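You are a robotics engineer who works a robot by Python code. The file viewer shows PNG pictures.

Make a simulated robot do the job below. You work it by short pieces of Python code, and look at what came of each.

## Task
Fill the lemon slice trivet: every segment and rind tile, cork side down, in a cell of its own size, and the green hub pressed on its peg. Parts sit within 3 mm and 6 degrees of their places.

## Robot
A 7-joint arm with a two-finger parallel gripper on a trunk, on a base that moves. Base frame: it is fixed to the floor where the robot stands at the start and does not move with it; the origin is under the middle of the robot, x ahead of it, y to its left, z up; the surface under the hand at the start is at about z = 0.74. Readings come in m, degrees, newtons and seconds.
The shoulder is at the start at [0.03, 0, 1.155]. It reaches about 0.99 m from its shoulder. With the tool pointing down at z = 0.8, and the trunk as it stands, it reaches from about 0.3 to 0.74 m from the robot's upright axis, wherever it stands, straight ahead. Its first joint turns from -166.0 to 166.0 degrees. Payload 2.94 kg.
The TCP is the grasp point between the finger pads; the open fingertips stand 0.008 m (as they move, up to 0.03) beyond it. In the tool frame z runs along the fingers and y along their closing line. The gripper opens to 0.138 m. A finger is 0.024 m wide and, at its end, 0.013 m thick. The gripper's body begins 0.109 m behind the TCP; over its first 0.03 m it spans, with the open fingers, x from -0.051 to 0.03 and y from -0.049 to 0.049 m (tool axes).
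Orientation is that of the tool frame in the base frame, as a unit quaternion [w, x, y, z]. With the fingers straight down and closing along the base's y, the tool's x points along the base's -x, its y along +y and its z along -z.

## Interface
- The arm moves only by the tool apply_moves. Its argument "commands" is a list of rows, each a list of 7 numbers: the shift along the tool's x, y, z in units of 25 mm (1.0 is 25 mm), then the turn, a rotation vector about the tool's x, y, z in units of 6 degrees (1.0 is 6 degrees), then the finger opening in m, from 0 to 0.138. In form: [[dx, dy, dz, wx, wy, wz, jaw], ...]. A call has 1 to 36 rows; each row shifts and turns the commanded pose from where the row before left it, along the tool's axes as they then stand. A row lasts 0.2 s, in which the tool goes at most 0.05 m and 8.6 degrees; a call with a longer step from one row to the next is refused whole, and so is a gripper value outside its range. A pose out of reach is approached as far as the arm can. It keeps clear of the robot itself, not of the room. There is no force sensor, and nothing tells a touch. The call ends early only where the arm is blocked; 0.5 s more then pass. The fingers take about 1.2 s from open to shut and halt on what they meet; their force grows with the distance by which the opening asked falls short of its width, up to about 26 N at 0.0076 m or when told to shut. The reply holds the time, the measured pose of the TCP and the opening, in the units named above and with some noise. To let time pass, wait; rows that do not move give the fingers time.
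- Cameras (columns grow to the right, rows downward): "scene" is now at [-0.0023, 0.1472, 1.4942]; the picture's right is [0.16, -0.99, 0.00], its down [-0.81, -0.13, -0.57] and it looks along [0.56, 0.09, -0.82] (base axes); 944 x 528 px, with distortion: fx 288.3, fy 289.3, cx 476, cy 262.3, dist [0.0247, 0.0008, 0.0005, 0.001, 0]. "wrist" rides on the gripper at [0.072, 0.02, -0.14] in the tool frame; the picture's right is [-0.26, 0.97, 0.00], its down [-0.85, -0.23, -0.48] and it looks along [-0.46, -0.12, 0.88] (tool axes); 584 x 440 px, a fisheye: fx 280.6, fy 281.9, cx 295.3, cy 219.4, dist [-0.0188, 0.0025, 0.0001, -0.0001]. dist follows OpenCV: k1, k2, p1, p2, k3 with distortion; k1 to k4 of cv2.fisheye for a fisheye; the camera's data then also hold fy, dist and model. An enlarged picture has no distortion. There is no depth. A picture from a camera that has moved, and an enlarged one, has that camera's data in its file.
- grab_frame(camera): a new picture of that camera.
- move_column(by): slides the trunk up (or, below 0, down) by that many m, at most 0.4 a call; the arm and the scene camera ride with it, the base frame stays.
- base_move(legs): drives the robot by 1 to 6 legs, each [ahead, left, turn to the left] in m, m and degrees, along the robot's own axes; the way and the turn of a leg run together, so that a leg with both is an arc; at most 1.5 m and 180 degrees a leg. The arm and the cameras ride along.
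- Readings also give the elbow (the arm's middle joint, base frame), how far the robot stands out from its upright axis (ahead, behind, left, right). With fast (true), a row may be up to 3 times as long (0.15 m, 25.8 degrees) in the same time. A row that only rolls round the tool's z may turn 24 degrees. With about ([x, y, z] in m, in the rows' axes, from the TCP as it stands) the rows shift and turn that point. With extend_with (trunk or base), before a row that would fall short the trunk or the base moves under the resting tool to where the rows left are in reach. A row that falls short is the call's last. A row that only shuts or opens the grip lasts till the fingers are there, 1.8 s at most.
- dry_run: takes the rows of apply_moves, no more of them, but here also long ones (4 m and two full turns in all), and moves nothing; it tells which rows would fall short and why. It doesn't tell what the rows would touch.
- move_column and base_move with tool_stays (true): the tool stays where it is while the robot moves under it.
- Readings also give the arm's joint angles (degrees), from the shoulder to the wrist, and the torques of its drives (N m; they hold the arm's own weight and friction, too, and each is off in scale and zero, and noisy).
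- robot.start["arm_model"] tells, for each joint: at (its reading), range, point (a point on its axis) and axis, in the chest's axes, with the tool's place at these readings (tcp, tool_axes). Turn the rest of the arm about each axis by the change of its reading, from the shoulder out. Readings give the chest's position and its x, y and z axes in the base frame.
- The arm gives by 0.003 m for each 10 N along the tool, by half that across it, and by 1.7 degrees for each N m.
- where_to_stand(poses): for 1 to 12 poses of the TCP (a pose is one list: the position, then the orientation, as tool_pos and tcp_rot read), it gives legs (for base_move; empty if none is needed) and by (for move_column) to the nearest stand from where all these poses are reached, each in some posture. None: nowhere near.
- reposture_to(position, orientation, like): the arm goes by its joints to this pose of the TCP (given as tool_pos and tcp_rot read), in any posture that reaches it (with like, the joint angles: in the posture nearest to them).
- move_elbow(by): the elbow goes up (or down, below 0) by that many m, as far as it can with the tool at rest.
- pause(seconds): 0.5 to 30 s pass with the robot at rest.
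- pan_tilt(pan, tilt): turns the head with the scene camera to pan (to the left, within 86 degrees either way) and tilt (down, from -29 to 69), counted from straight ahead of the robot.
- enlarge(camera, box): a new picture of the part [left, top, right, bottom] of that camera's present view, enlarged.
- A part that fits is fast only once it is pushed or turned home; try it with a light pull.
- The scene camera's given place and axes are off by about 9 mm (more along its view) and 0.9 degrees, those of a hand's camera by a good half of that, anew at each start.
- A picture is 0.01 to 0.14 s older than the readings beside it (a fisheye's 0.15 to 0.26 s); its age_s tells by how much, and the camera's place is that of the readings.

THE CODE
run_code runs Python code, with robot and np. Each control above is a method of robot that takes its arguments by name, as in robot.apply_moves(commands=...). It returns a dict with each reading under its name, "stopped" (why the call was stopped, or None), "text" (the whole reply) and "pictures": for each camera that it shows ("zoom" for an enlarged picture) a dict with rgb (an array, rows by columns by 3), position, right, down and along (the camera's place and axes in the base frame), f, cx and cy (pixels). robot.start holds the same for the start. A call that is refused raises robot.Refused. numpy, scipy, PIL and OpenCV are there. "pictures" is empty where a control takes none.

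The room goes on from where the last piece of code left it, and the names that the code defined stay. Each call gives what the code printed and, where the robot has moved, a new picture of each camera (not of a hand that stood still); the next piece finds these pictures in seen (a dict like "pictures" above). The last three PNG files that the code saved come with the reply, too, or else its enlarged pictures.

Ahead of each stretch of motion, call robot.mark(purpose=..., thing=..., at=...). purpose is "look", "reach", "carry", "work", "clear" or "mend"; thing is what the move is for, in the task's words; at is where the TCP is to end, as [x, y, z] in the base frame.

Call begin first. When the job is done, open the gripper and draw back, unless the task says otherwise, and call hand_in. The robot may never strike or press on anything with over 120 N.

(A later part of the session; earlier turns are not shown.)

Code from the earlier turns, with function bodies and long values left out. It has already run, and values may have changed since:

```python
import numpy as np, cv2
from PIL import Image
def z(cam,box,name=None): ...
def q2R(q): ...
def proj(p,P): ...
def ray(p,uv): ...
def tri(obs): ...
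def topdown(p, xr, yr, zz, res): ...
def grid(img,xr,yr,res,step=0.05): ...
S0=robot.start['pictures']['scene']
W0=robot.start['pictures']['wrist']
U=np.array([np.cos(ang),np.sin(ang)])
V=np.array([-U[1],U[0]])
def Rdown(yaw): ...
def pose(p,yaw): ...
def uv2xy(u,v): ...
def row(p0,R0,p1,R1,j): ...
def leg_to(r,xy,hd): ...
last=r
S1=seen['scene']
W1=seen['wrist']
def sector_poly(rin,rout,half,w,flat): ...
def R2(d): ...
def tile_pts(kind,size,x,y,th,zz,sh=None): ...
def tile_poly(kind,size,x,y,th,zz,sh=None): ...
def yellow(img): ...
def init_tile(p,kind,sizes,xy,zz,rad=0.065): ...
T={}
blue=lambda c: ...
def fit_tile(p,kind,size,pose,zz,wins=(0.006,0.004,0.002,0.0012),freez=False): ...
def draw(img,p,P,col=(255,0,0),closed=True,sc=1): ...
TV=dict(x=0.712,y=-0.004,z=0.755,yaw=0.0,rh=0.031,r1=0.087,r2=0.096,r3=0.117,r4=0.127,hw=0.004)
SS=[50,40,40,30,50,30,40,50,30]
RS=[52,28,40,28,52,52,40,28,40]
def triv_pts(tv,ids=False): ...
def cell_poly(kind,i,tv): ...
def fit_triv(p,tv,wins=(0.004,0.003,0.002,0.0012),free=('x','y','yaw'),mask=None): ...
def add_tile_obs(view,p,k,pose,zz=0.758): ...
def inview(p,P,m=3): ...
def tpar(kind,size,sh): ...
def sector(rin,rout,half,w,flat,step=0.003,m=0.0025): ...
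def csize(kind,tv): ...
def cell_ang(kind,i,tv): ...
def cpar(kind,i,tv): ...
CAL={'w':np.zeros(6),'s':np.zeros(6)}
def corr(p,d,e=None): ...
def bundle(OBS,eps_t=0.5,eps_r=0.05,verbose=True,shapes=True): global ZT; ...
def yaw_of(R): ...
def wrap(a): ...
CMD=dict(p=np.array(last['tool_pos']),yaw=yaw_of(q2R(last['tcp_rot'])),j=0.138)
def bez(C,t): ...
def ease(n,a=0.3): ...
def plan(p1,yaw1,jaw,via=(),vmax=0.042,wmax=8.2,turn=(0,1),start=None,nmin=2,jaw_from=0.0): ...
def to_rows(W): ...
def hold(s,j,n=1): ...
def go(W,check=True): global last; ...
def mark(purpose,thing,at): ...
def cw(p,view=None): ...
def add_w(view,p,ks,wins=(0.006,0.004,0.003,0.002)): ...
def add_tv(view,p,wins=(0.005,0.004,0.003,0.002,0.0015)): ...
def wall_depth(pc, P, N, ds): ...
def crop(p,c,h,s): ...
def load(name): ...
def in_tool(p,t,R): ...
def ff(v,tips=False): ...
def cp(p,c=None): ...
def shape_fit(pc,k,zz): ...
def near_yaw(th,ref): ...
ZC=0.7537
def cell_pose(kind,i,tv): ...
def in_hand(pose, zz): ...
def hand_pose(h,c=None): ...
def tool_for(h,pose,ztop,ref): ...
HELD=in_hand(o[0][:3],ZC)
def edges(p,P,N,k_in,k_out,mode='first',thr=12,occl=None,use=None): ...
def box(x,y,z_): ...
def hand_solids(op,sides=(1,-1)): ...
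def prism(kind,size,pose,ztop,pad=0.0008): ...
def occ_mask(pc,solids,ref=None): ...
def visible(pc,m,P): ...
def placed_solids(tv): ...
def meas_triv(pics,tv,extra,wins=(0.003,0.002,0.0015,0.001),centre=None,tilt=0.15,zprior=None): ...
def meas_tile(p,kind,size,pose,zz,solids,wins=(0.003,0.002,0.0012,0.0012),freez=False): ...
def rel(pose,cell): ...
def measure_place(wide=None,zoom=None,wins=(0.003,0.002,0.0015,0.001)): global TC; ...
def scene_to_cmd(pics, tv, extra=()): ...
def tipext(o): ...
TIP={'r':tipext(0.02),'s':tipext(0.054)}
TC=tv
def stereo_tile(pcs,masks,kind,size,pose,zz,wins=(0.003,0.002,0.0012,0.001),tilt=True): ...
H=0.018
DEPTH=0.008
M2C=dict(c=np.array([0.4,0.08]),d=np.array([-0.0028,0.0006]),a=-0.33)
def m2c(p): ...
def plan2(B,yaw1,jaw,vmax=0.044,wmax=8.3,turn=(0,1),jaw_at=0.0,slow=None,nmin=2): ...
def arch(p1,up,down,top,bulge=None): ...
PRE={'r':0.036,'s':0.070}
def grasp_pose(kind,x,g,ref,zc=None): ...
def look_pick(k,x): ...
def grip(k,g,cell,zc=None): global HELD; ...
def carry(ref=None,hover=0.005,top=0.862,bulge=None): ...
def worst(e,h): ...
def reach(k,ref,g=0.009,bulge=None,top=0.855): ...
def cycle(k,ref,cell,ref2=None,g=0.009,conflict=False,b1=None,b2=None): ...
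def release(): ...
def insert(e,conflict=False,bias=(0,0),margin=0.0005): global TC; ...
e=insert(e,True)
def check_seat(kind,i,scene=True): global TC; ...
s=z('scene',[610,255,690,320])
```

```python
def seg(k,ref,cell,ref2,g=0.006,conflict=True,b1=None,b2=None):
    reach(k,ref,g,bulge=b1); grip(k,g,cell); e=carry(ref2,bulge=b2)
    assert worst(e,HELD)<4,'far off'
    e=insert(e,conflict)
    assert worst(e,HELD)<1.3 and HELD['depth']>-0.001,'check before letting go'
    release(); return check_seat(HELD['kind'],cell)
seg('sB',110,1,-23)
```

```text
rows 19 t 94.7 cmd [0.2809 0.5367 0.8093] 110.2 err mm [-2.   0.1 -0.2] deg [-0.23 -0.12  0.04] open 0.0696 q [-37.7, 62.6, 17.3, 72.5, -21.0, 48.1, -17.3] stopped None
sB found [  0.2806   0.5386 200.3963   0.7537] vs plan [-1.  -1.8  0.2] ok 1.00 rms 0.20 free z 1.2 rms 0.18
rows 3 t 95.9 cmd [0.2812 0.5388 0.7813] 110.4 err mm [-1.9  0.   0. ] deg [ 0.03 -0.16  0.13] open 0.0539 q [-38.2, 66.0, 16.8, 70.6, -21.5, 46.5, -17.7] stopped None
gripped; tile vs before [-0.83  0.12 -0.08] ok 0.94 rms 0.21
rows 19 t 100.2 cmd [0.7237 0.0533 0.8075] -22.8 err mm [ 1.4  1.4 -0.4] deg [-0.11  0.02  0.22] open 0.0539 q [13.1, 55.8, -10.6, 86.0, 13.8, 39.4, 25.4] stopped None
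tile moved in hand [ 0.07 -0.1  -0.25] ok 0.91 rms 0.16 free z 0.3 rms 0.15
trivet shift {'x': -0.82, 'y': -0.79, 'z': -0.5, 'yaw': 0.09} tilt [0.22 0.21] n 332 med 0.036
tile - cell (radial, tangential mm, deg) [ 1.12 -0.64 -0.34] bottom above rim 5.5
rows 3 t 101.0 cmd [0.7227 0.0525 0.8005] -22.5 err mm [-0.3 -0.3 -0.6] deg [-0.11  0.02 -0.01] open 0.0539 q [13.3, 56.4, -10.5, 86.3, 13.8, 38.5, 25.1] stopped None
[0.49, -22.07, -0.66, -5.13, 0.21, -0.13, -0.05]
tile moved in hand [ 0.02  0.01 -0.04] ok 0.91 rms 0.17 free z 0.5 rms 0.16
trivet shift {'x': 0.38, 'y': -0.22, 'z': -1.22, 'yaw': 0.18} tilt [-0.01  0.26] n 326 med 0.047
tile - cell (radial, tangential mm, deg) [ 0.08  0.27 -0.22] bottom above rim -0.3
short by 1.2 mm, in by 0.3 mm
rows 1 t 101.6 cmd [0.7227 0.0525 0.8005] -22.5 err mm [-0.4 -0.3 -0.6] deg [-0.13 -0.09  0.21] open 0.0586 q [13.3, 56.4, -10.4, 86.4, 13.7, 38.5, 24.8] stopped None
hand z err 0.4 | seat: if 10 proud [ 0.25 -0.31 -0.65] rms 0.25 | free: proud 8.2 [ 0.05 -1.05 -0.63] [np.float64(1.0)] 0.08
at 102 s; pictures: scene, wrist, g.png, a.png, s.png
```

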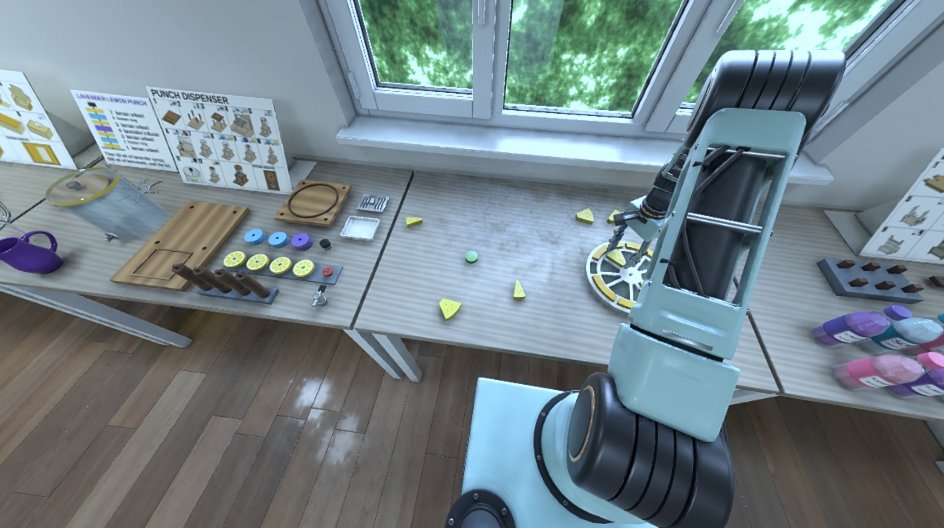

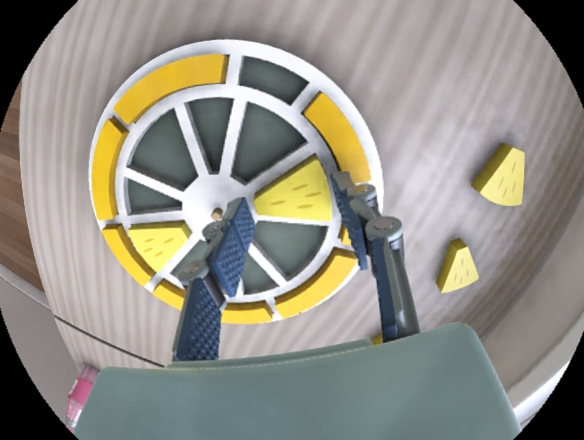

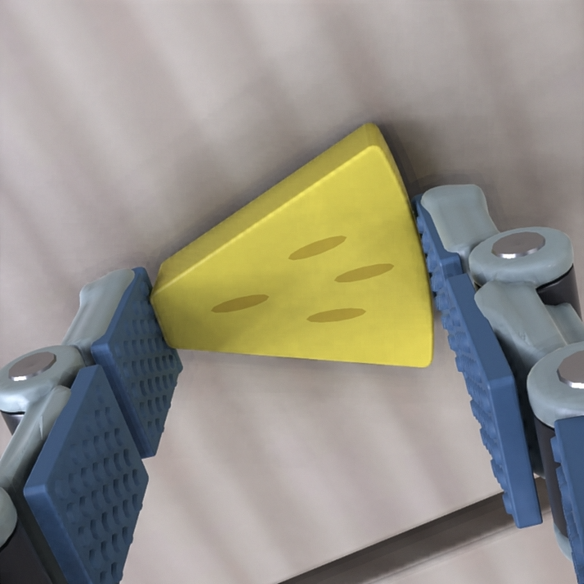

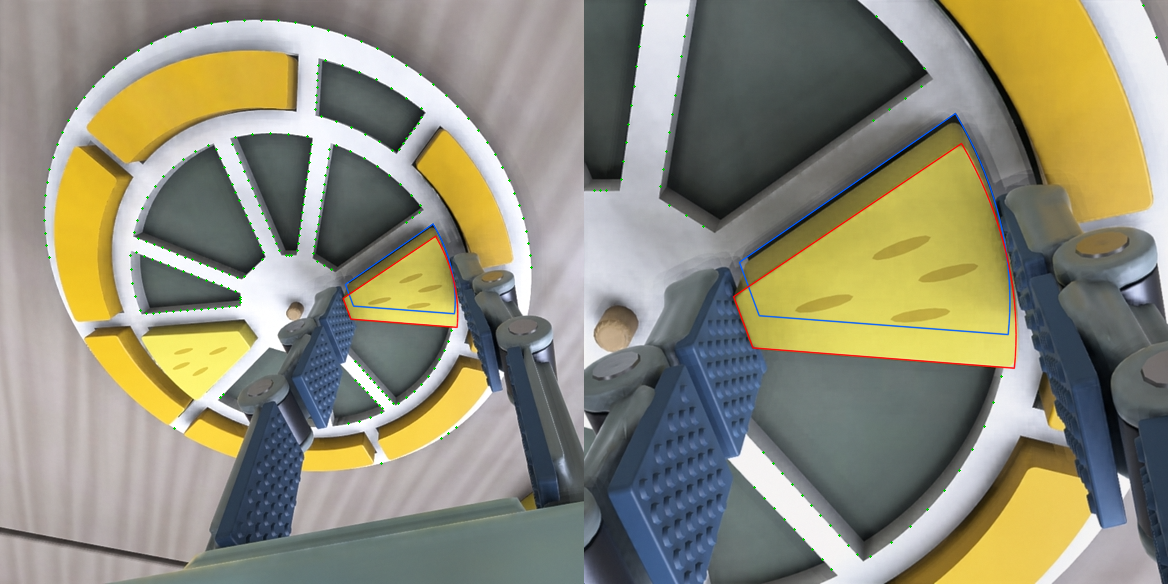

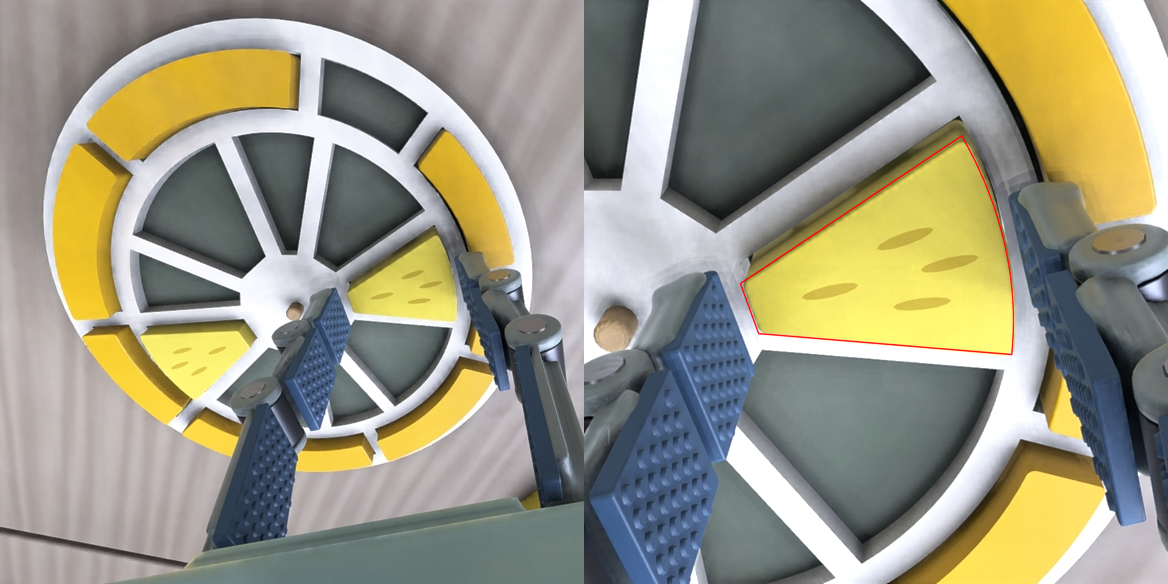

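```python
seg('sE',-46,5,-48)
```

```text
rows 11 t 104.3 cmd [0.4469 0.2185 0.8093] -46.2 err mm [-1.6  0.4 -1.4] deg [-0.04 -0.11  0.18] open 0.0695 q [-25.2, 41.1, -12.9, 123.6, 27.8, 18.0, 67.3] stopped None
sE found [  0.447    0.2182 223.8925   0.7537] vs plan [-0.4  0.3  0.1] ok 1.00 rms 0.16 free z -0.9 rms 0.13
rows 3 t 105.5 cmd [0.4474 0.2186 0.7813] -46.1 err mm [-0.4 -0.3 -1.1] deg [-0.11  0.04  0.21] open 0.054 q [-22.8, 45.3, -10.3, 122.1, 29.1, 15.0, 65.8] stopped None
gripped; tile vs before [ 0.29  0.68 -0.23] ok 0.93 rms 0.15
rows 11 t 108.2 cmd [ 0.6567 -0.0409  0.807 ] -47.4 err mm [ 1.3  0.4 -0.2] deg [0.05 0.1  0.11] open 0.054 q [19.5, 48.4, -13.0, 104.7, 20.3, 29.3, 33.7] stopped None
tile moved in hand [ 0.03 -0.06 -0.06] ok 0.90 rms 0.13 free z 0.4 rms 0.15
trivet shift {'x': 0.17, 'y': 0.29, 'z': -0.5, 'yaw': -0.22} tilt [0.22 0.06] n 333 med 0.035
tile - cell (radial, tangential mm, deg) [0.34 0.27 0.17] bottom above rim 5.5
rows 3 t 108.8 cmd [ 0.6568 -0.0404  0.8   ] -47.6 err mm [-0.6 -0.3  0.4] deg [ 0.1  -0.05  0.28] open 0.054 q [19.7, 49.2, -12.7, 104.6, 20.5, 28.5, 33.5] stopped None
[0.4, -19.84, -0.73, -4.18, 0.23, -0.14, -0.04]
tile moved in hand [-0.01 -0.01  0.05] ok 0.86 rms 0.08 free z 0.7 rms 0.12
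trivet shift {'x': -0.21, 'y': 0.45, 'z': -1.85, 'yaw': -0.12} tilt [-0.04  0.15] n 317 med 0.043
tile - cell (radial, tangential mm, deg) [0.14 0.58 0.17] bottom above rim 0.3
short by 1.8 mm, in by -0.3 mm
rows 1 t 109.4 cmd [ 0.6568 -0.0404  0.8   ] -47.6 err mm [-0.9  0.2  0.6] deg [ 0.1  -0.05  0.28] open 0.0589 q [19.7, 49.2, -12.7, 104.7, 20.5, 28.4, 33.5] stopped None
hand z err 0.1 | seat: if 10 proud [-0.83 -0.35  1.38] rms 0.06 | free: proud 10.0 [-0.82 -0.34  1.38] [np.float64(0.98)] 0.03
at 109 s; pictures: scene, wrist, g.png, a.png, s.png
```

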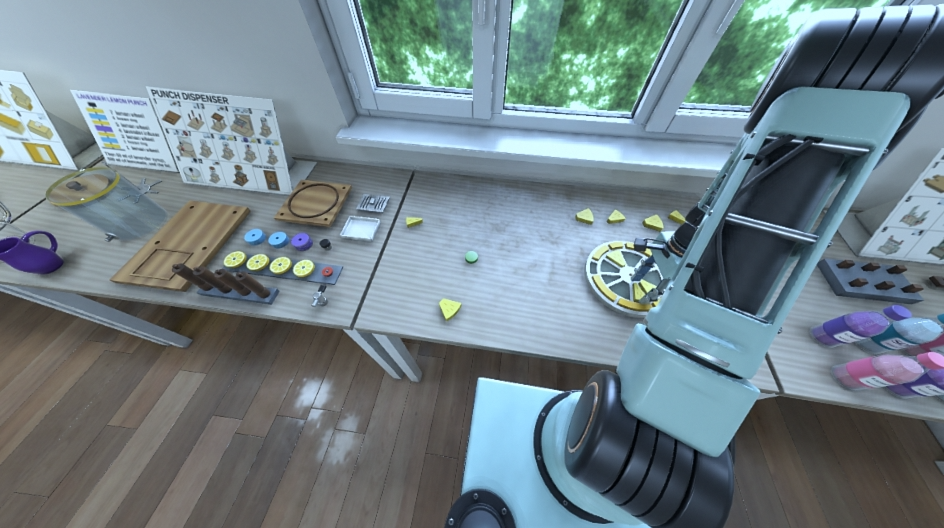

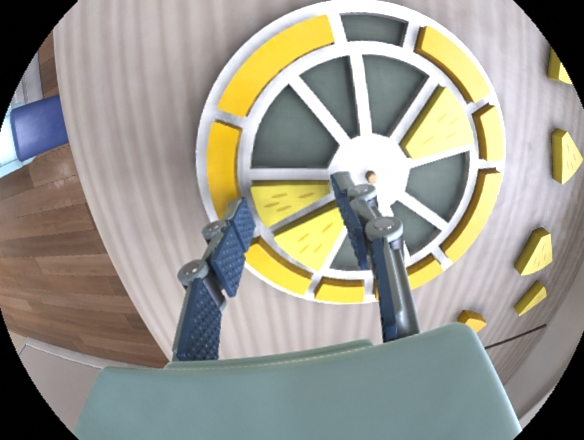

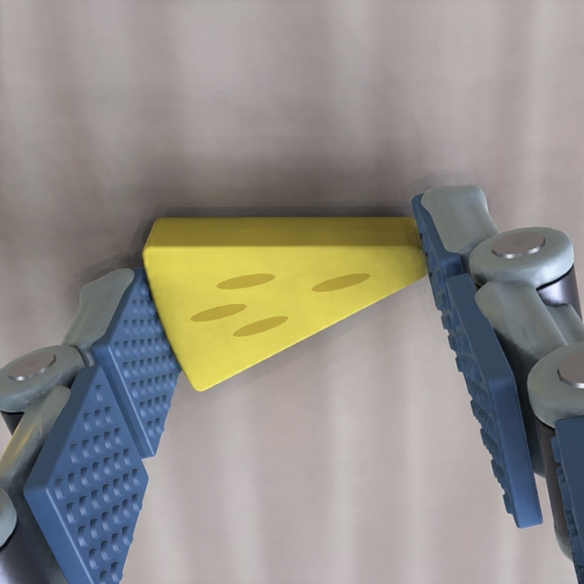

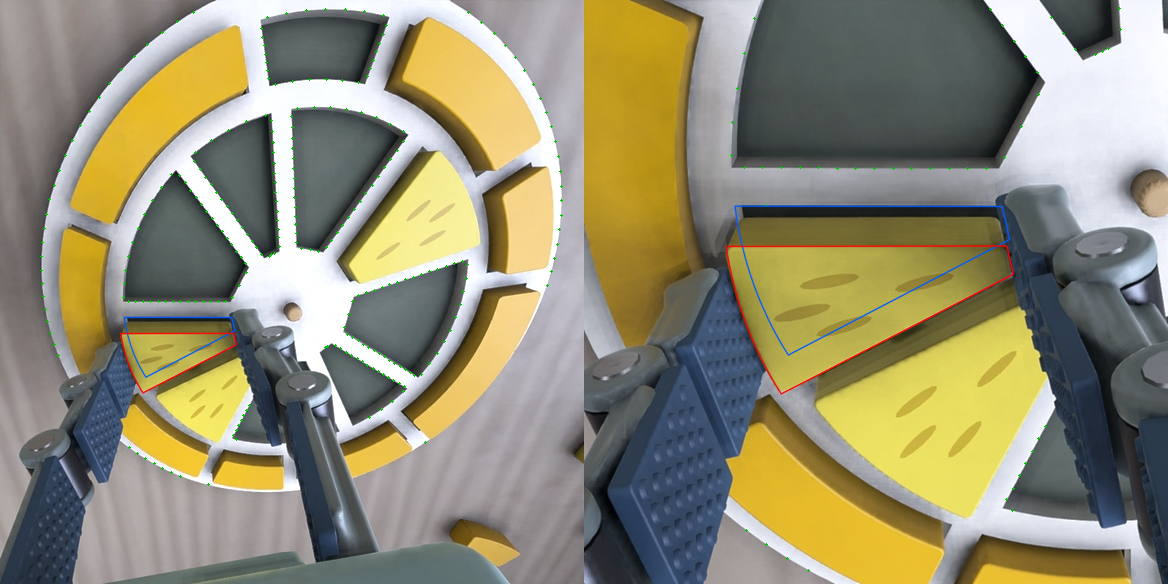

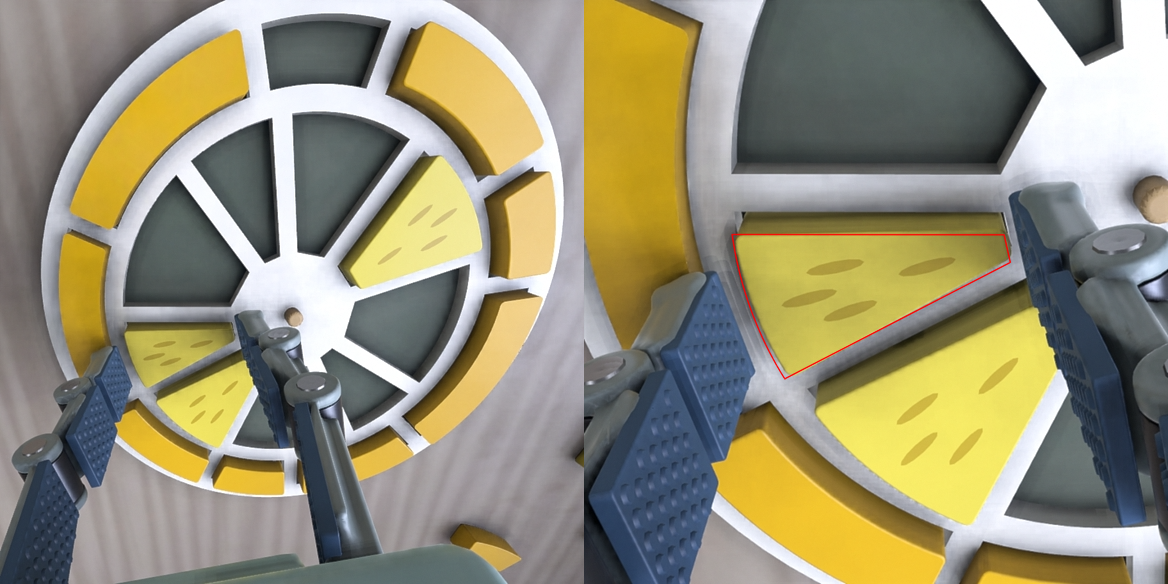

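```python
seg('sC',1,4,-88)
```

```text
rows 15 t 112.9 cmd [0.2724 0.3315 0.8093] 1.2 err mm [-0.6  0.   0.1] deg [-0.23 -0.    0.03] open 0.0696 q [-50.6, 41.7, -7.7, 120.1, 15.4, 19.3, 61.4] stopped None
sC found [  0.2734   0.3308 271.2579   0.7537] vs plan [0.1 1.  0. ] ok 1.00 rms 0.21 free z -1.6 rms 0.15
rows 3 t 114.3 cmd [0.2734 0.3314 0.7813] 1.3 err mm [ 0.2  0.3 -0.2] deg [-0.11 -0.    0.  ] open 0.0542 q [-49.2, 45.9, -6.2, 118.9, 16.1, 16.1, 60.5] stopped None
gripped; tile vs before [ 0.66 -0.21  0.04] ok 0.94 rms 0.26
rows 15 t 117.8 cmd [ 0.6424 -0.0037  0.8065] -88.0 err mm [ 1.5 -0.5 -0.7] deg [ 0.    0.   -0.05] open 0.0542 q [7.0, 49.5, -22.9, 107.1, 35.4, 30.5, 66.7] stopped None
tile moved in hand [-0.18  0.16 -0.2 ] ok 0.94 rms 0.25 free z -1.3 rms 0.19
trivet shift {'x': -1.28, 'y': 1.57, 'z': 1.07, 'yaw': 0.28} tilt [-0.27  0.21] n 329 med 0.034
tile - cell (radial, tangential mm, deg) [-1.4   1.5  -0.48] bottom above rim 3.9
rows 3 t 118.4 cmd [ 0.6409 -0.0023  0.8011] -87.5 err mm [-0.1 -1.5  0.4] deg [-0.17  0.16 -0.04] open 0.0542 q [7.2, 50.0, -22.4, 107.4, 35.6, 29.8, 66.1] stopped None
[0.61, -19.41, -2.02, -3.92, 0.24, -0.14, -0.04]
tile moved in hand [-0.01 -0.02 -0.01] ok 0.94 rms 0.24 free z -1.1 rms 0.19
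trivet shift {'x': 0.55, 'y': -0.22, 'z': -2.39, 'yaw': -0.08} tilt [0.01 0.19] n 321 med 0.033
tile - cell (radial, tangential mm, deg) [ 0.53 -0.18  0.07] bottom above rim 0.9
short by 2.4 mm, in by -0.9 mm
rows 1 t 119.0 cmd [ 0.6409 -0.0023  0.8011] -87.5 err mm [-0.  -1.5  0.5] deg [-0.17  0.16 -0.04] open 0.0596 q [7.2, 50.0, -22.4, 107.3, 35.6, 29.8, 66.1] stopped None
hand z err 0.3 | seat: if 10 proud [ 0.04 -0.46  0.13] rms 0.29 | free: proud 8.6 [0.31 0.16 0.05] [np.float64(1.0)] 0.09
at 119 s; pictures: scene, wrist, g.png, a.png, s.png
```

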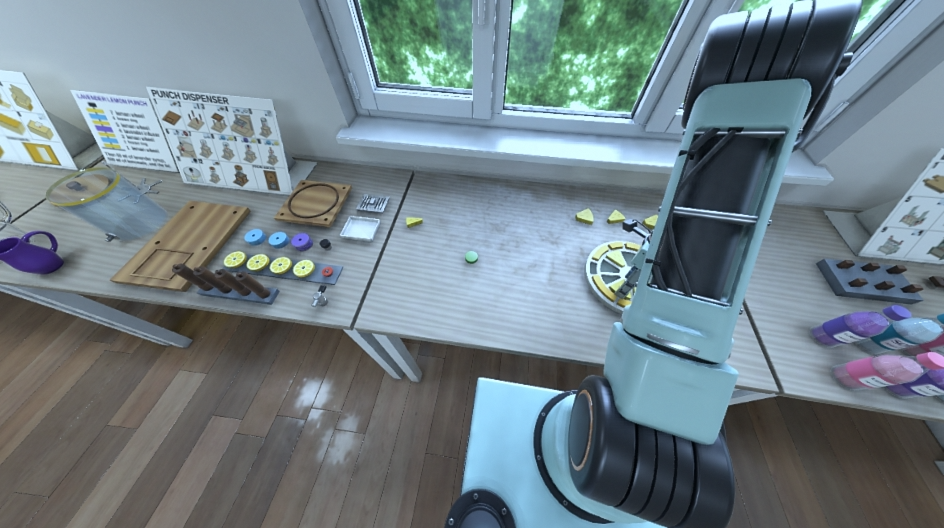

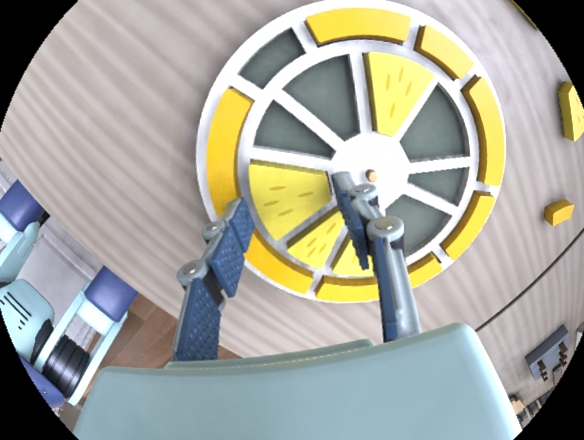

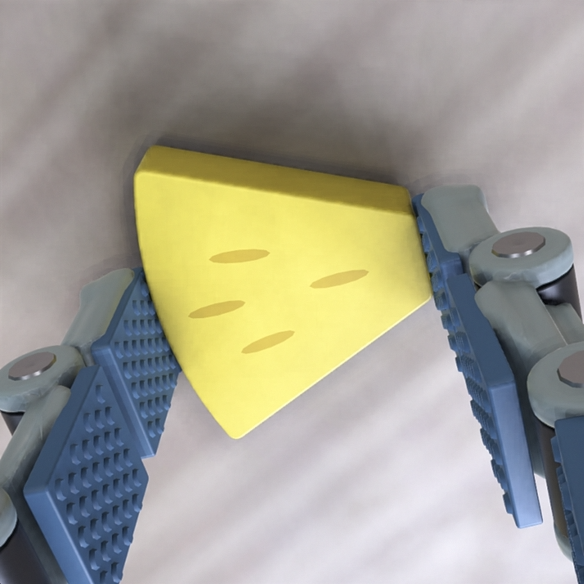

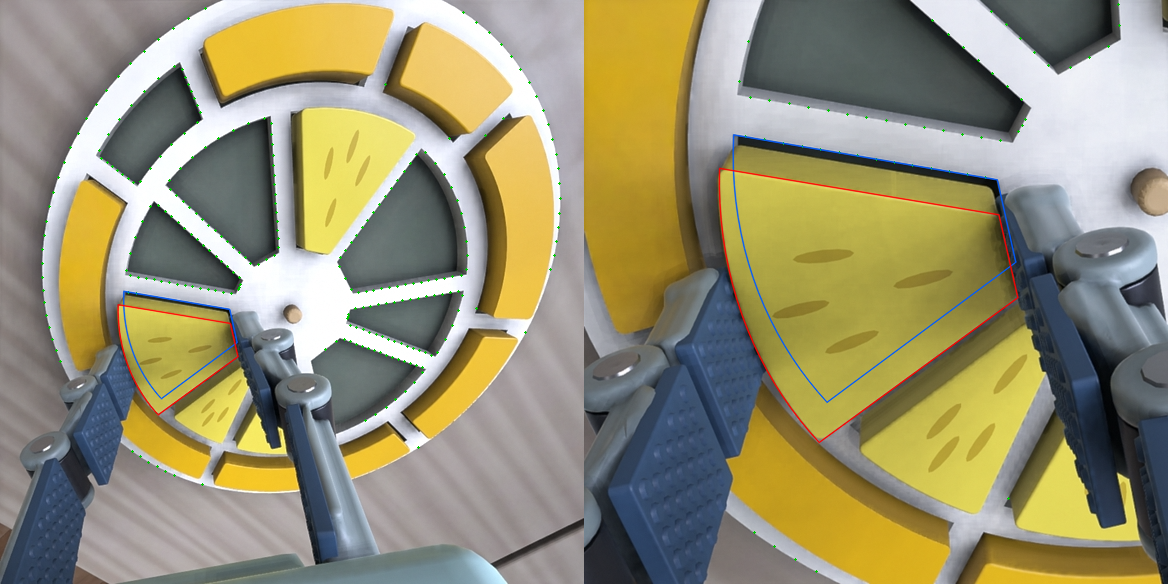

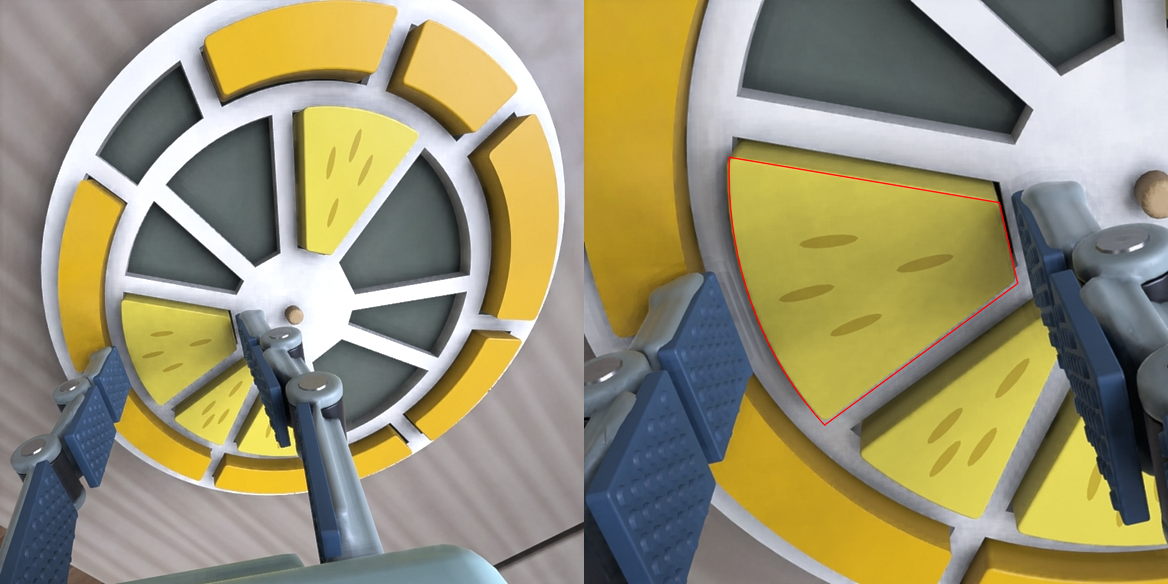

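```python
def base_step(d):
    global last
    c0=np.array(last['chest position']); A0=np.array(last['chest axes']); h0=np.degrees(np.arctan2(A0[0,1],A0[0,0]))
    L=R2(-h0)@d; r=robot.base_move(legs=[[float(L[0]),float(L[1]),0.0]]); last=r; print(r['text'])
    c1=np.array(r['chest position']); A1=np.array(r['chest axes']); dh=np.degrees(np.arctan2(A1[0,1],A1[0,0]))-h0
    CMD['p']=np.r_[c1[:2]+R2(dh)@(CMD['p'][:2]-c0[:2]),CMD['p'][2]]; CMD['yaw']+=dh
    print('moved',(c1-c0).round(4),round(dh,2),'err',((np.array(r['tool_pos'])-CMD['p'])*1000).round(1),round(wrap(yaw_of(q2R(r['tcp_rot']))-CMD['yaw']),2))
    assert not r['stopped']
d=uv2xy(0.15,-0.11)-np.array(last['chest position'][:2]); print(d)
x=m2c(T['sA']['pose']); pg,yg=grasp_pose('s',x,0.006,52); hp=np.r_[pg[:2]-d,ZC+TIP['s']+0.035]
mark('reach','segment',pg)
go(plan2(arch(hp,0.018,0.0005,0.85),yg,PRE['s'],turn=(0.018,0.004),jaw_at=0.035))
base_step(d)
o=look_pick('sA',x)
```

```text
[0.0346 0.0692]
rows 20 t 123.5 cmd [0.3896 0.5727 0.8223] 51.7 err mm [-1.4 -0.5 -1.2] deg [-0.41  0.06  0.1 ] open 0.0693 q [-38.1, 71.2, 2.6, 48.9, -2.9, 60.3, 21.2] stopped None
t: 124.7
tool_pos: [0.4231, 0.6403, 0.8204]
tcp_rot: [0.0, -0.434, 0.901, -0.001]
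opening: 0.0693
joint angles: [-38.0, 70.7, 2.6, 49.9, -2.9, 59.3, 21.2]
joint torques: [-0.04, -25.74, 0.56, -7.01, 0.13, -0.11, 0.02]
elbow: [0.3268, 0.3343, 1.2419]
trunk travel left (down, up): [-0.376, 0.078]
robot x, y, heading: [0.1881, -0.0107, 32.6]
stands out: [0.604, 0.283, 0.478, 0.283]
chest position: [0.1867, -0.0106, 1.1551]
chest axes: [[0.8431, 0.5378, -0.0003], [-0.5378, 0.8431, -0.0001], [0.0002, 0.0003, 1.0]]
head pan, tilt: [9.0, 55.6]
moved [ 0.0356  0.0689 -0.0006] 0.0 err [-2.1 -1.3 -1.9] -0.26
sA found [  0.4256   0.6428 141.829    0.7537] vs plan [-1.1 -1.5  0.1] ok 1.00 rms 0.10 free z 0.5 rms 0.09
at 125 s; pictures: scene, wrist, p.png
```

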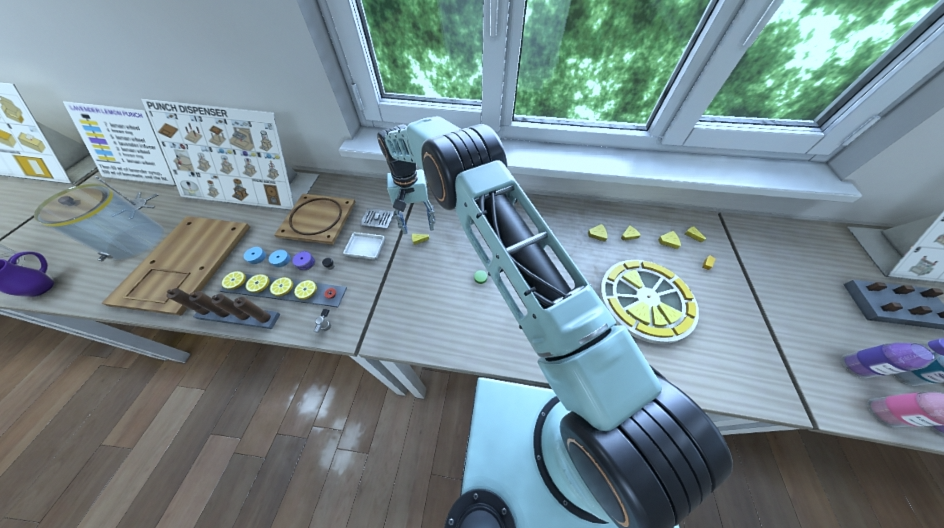

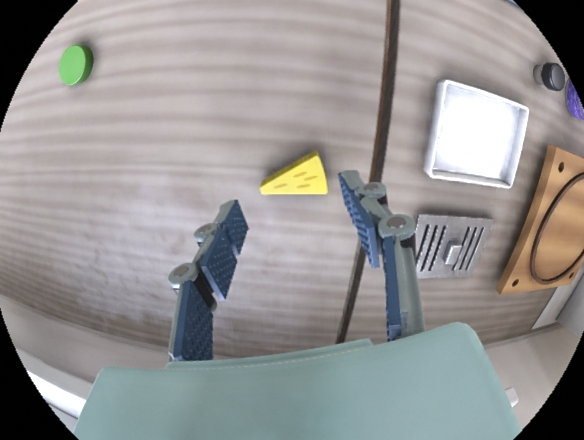

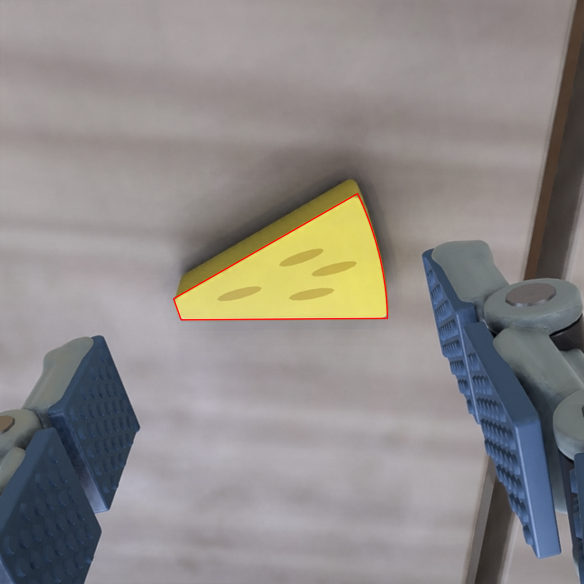

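```python
sv=z('scene',[585,215,730,350]); Image.fromarray(sv['rgb']).save('v.png')
def finish(k,cell,ref2,g=0.006,conflict=True,b2=None,zc=None):
    grip(k,g,cell,zc); e=carry(ref2,bulge=b2)
    assert worst(e,HELD)<4.5,'far off'
    e=insert(e,conflict)
    assert worst(e,HELD)<1.3 and HELD['depth']>-0.0015,'check before letting go'
    release(); return check_seat(HELD['kind'],cell)
finish('sA',3,52,zc=ZC+0.001)
Image.fromarray(sv['rgb']).save('v.png')
```

```text
rows 5 t 126.4 cmd [0.426  0.6425 0.7823] 51.8 err mm [-1.4 -0.8 -1.8] deg [ 0.05 -0.1  -0.39] open 0.054 q [-38.1, 75.5, 2.5, 47.1, -3.0, 57.4, 21.2] stopped None
gripped; tile vs before [-0.67 -0.43  0.14] ok 0.88 rms 0.15
rows 18 t 130.5 cmd [0.6524 0.0357 0.8076] 52.1 err mm [-3.8 -0.1 -0.3] deg [-0.21 -0.36  0.12] open 0.054 q [33.0, 44.1, 5.2, 114.0, -10.0, 22.1, -39.6] stopped None
tile moved in hand [-0.07 -0.08  0.29] ok 0.81 rms 0.28 free z 0.9 rms 0.25
trivet shift {'x': 3.93, 'y': 1.26, 'z': -1.04, 'yaw': -0.18} tilt [-0.13  0.06] n 186 med 0.026
tile - cell (radial, tangential mm, deg) [2.25 3.52 0.47] bottom above rim 6.0
rows 3 t 131.3 cmd [0.6563 0.0371 0.8   ] 51.6 err mm [-1.8 -0.8 -1.6] deg [-0.16 -0.2   0.08] open 0.054 q [32.5, 45.5, 4.9, 112.9, -9.9, 21.8, -39.1] stopped None
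[0.63, -18.06, 1.18, -3.83, 0.13, 0.01, -0.05]
tile moved in hand [ 0.08  0.1  -0.1 ] ok 0.60 rms 0.10 free z 0.3 rms 0.10
trivet shift {'x': 0.3, 'y': 0.17, 'z': -0.12, 'yaw': 0.1} tilt [-0.21  0.23] n 176 med 0.030
tile - cell (radial, tangential mm, deg) [ 0.21  0.31 -0.2 ] bottom above rim -1.4
short by 0.1 mm, in by 1.4 mm
rows 1 t 132.1 cmd [0.6563 0.0371 0.8   ] 51.6 err mm [-1.7 -0.8 -1.6] deg [-0.16 -0.2   0.08] open 0.059 q [32.5, 45.5, 4.9, 112.8, -9.9, 21.8, -39.1] stopped None
hand z err -0.6 | seat: if 10 proud [-1.21  0.6   0.26] rms 0.12 | free: proud 8.9 [-1.27  0.14  0.26] [np.float64(0.93)] 0.03
at 132 s; pictures: scene, wrist, a.png, s.png, v.png
```

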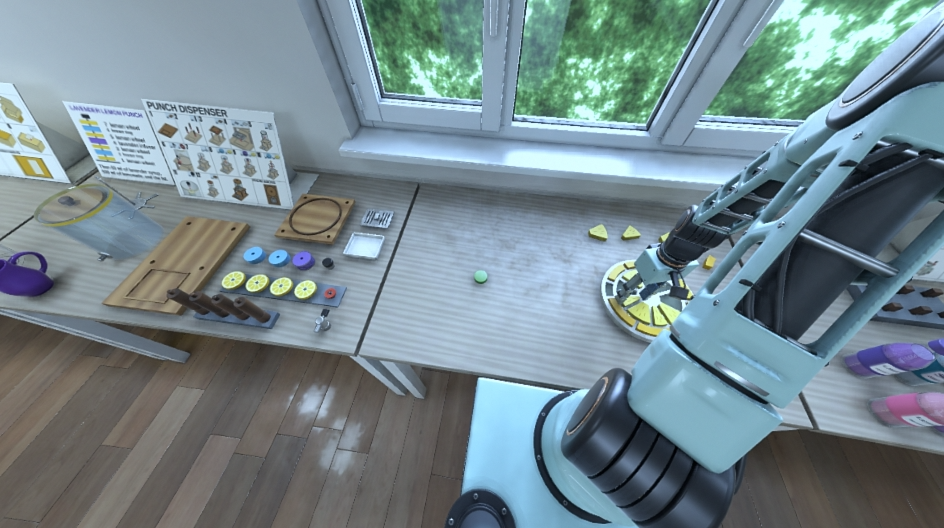

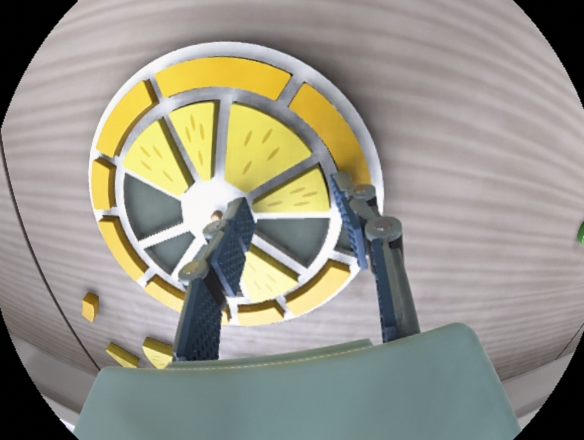

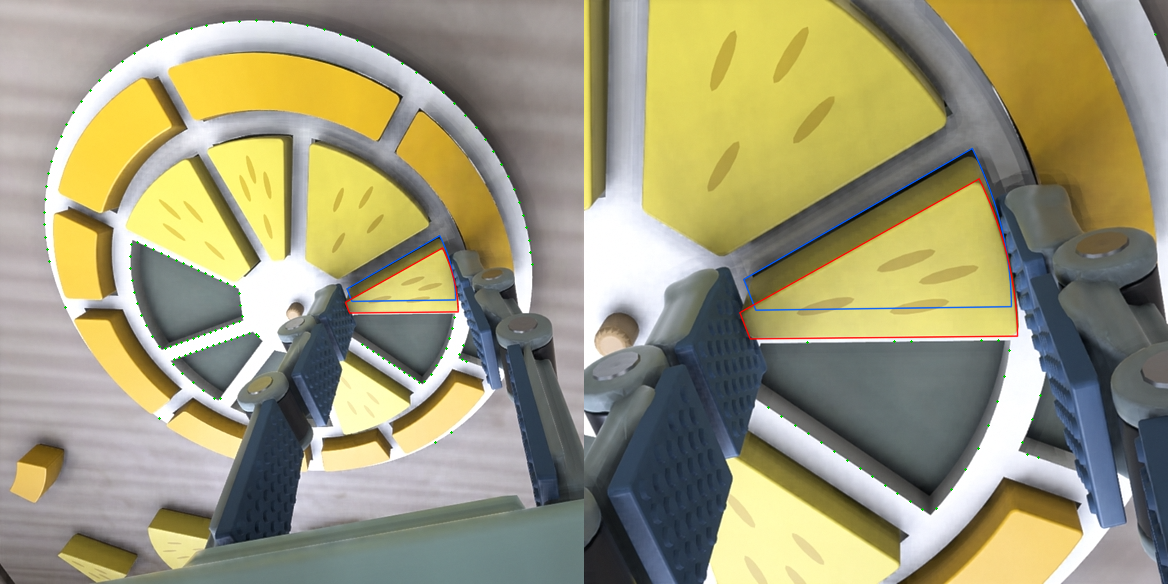

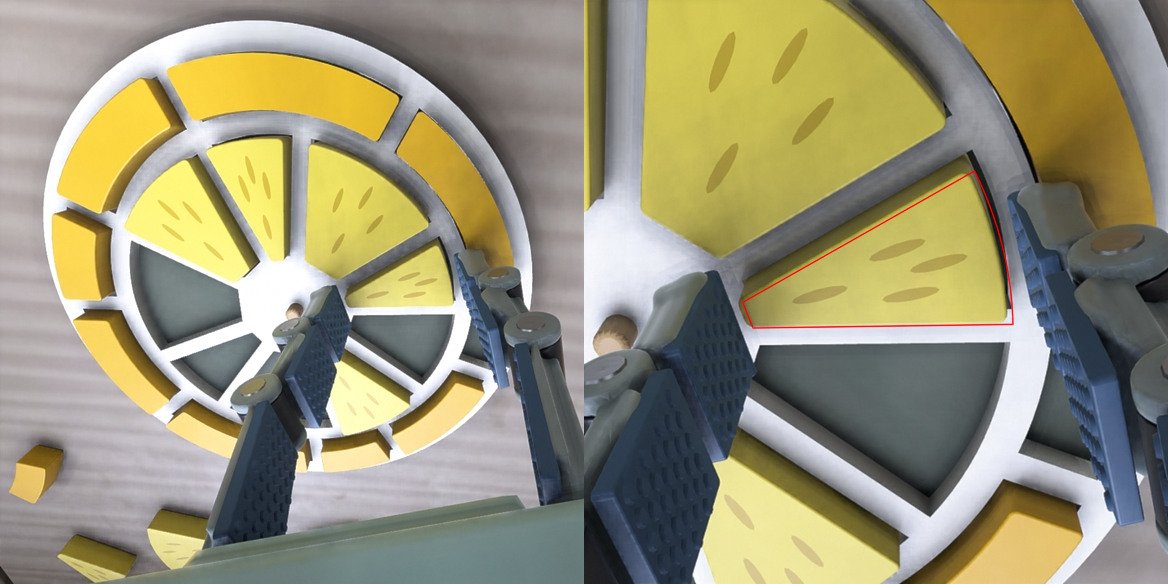

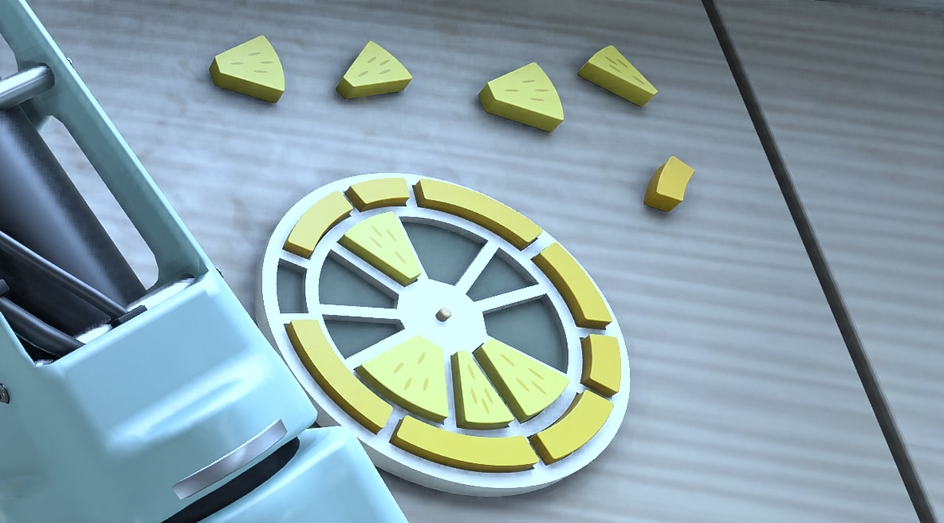

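```python
M2C.update(c=np.array([TV['x'],TV['y']]),d=np.array([TC['x']-TV['x'],TC['y']-TV['y']]),a=TC['yaw']-TV['yaw']); print(M2C)
sl=z('scene',[325,125,445,200]); sl['cam']='scene'
Image.fromarray(sl['rgb']).save('a.png')
Image.fromarray(np.hstack([crop(S0,(205,200),40,7),crop(S1,(352,135),40,7)])).save('b.png')
Image.fromarray(np.hstack([crop(W1,(520,320),60,5),crop(W0,(510,330),60,5)])).save('c.png')
for k in ('sF','sG','sH','sI','r9'):
    x=m2c(T[k]['pose']); print(k,x.round(3),round(x[:2]@U,3),round(x[:2]@V,3))
print(robot.where_to_stand(poses=[pose(list(m2c(T[k]['pose'])[:2])+[0.78],30) for k in ('sG','sH','sI','r9')]+[pose([0.447,0.395,0.78],30)])['text'])
```

```text
{'c': array([0.7041, 0.0001]), 'd': array([-0.0005,  0.0012]), 'a': np.float64(-0.31305889805716447)}
sF [  0.83    0.222 313.89 ] 0.816 -0.267
sG [  0.892   0.141 340.912] 0.825 -0.369
sH [  0.954   0.036 311.573] 0.819 -0.491
sI [ 1.031 -0.02  75.394] 0.853 -0.58
r9 [ 0.945 -0.086 93.044] 0.745 -0.588
legs: None
by: None
at 132 s; pictures: scene, wrist, a.png, b.png, c.png
```

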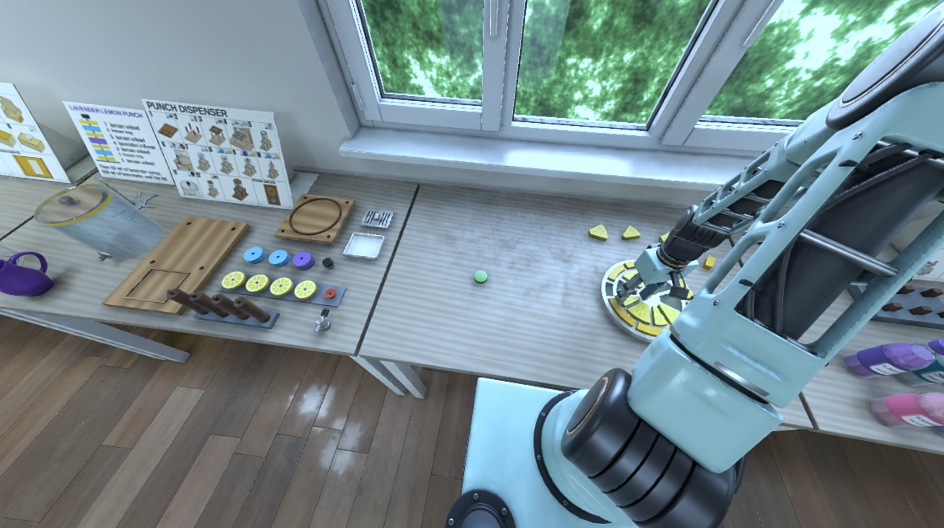

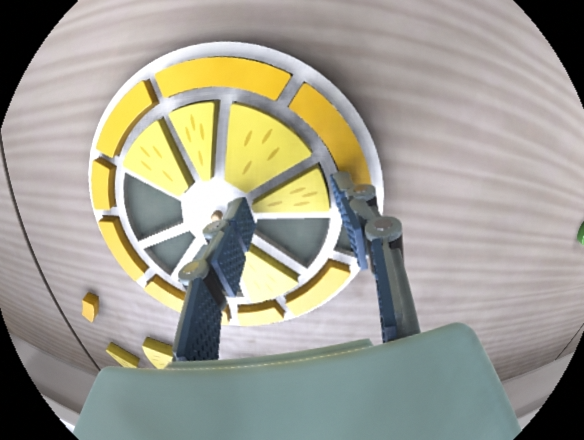

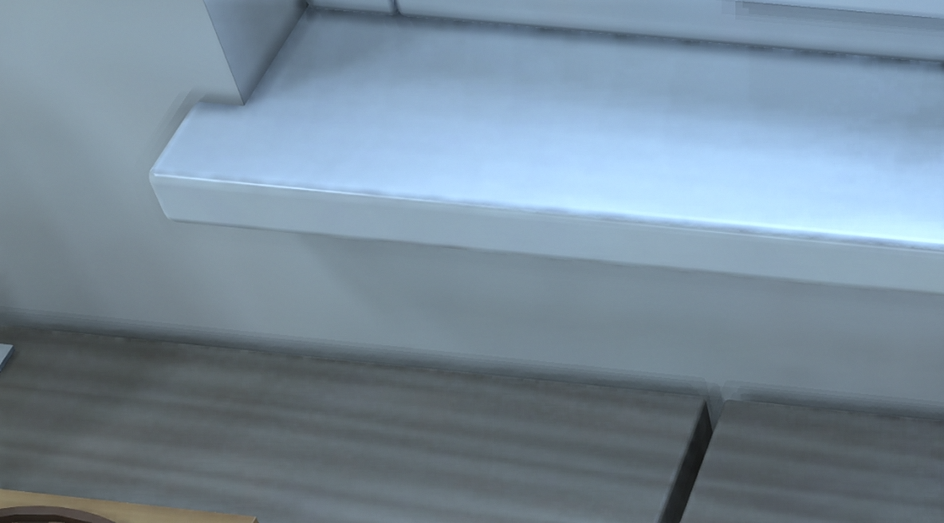

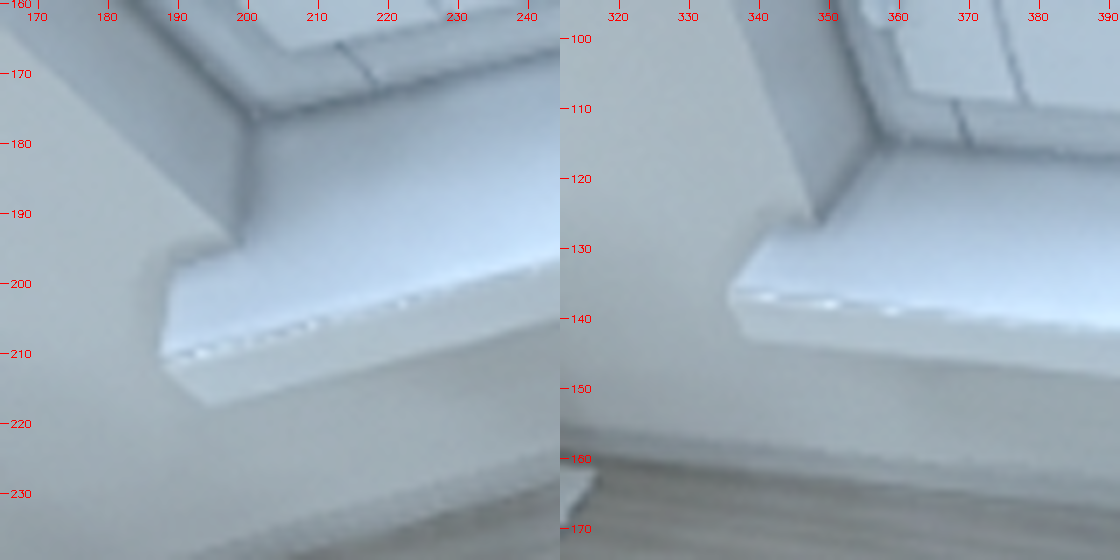

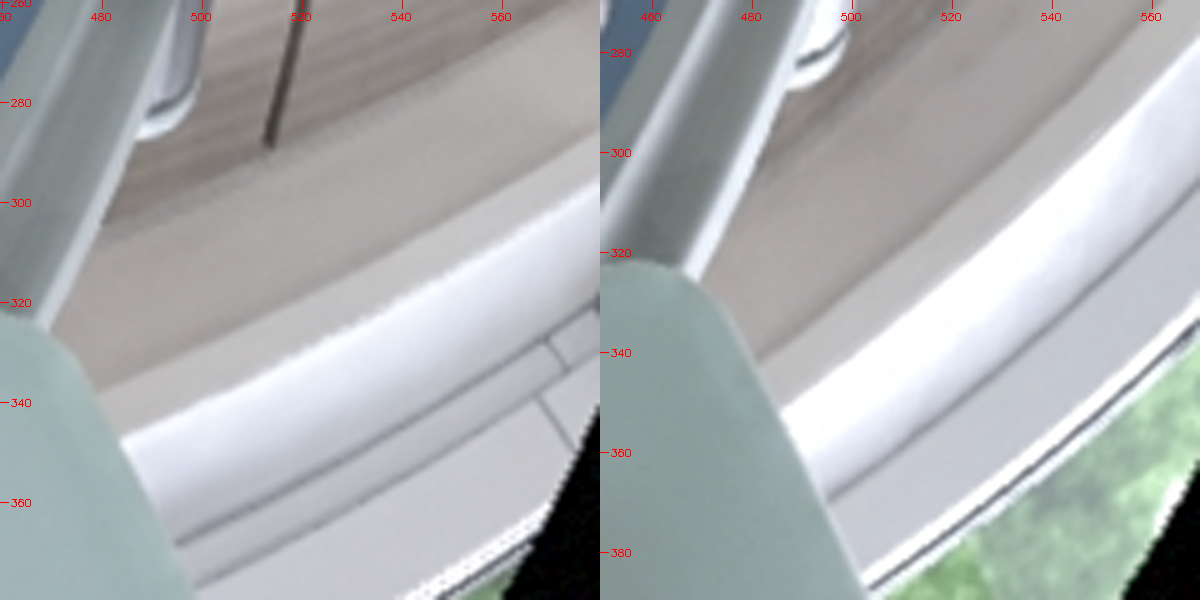

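```python
cs=lambda p:corr(p,CAL['s'])
X,rs=tri([(cs(S0),np.array([187.5,211.])),(cs(S1),np.array([335.7,136.5])),(cs(sl),np.array([151,174.]))]); print(X,rs,X[:2]@U,X[:2]@V)
def uz(obs):
    A=[];b=[]
    for p,uv in obs:
        d=ray(p,np.array(uv,float)); d2=np.array([d[:2]@U,d[2]]); n=np.array([-d2[1],d2[0]])/np.linalg.norm(d2); A.append(n); b.append(n@[p['position'][:2]@U,p['position'][2]])
    return np.linalg.lstsq(np.array(A),np.array(b),rcond=None)[0]
print('top edge',uz([(cs(sl),(600,215)),(cw(W1),(520,331)),(cw(W0),(510,333))]),'bottom edge',uz([(cs(sl),(600,260)),(cw(W1),(520,320)),(cw(W0),(510,320))]))
c=np.array(last['chest position'][:2])
for ks in (['sI'],['r9'],['sH'],['sG'],['sF']):
  for zz in (0.78,):
    r=robot.where_to_stand(poses=[pose(list(m2c(T[k]['pose'])[:2])+[zz],20) for k in ks]); L=r.get('legs')
    print(ks,r['text'].replace('\n',' '),None if not L else ((c+R2(32.5)@L[0][:2])@U,(c+R2(32.5)@L[0][:2])@V))
```

```text
[0.4433 1.0491 0.8704] [array([0.2, 0. ]), array([0.1, 0.3]), array([-1.7, -2.2])] 0.9442948755788444 0.6367335761404485
top edge [0.9326 0.8804] bottom edge [0.934  0.8532]
['sI'] legs: None by: None None
['r9'] legs: [[0.0, -0.225, 0.0]] by: -0.1 (np.float64(0.14836647257233054), np.float64(-0.3356571738814867))
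['sH'] legs: [[0.0, -0.225, 0.0]] by: -0.1 (np.float64(0.14836647257233054), np.float64(-0.3356571738814867))
['sG'] legs: [[0.0, -0.15, 0.0]] by: -0.1 (np.float64(0.14915185638104897), np.float64(-0.2606612861790733))
['sF'] legs: [[0.0, -0.075, 0.0]] by: -0.1 (np.float64(0.1499372401897674), np.float64(-0.1856653984766599))
at 132 s; pictures: scene, wrist
```

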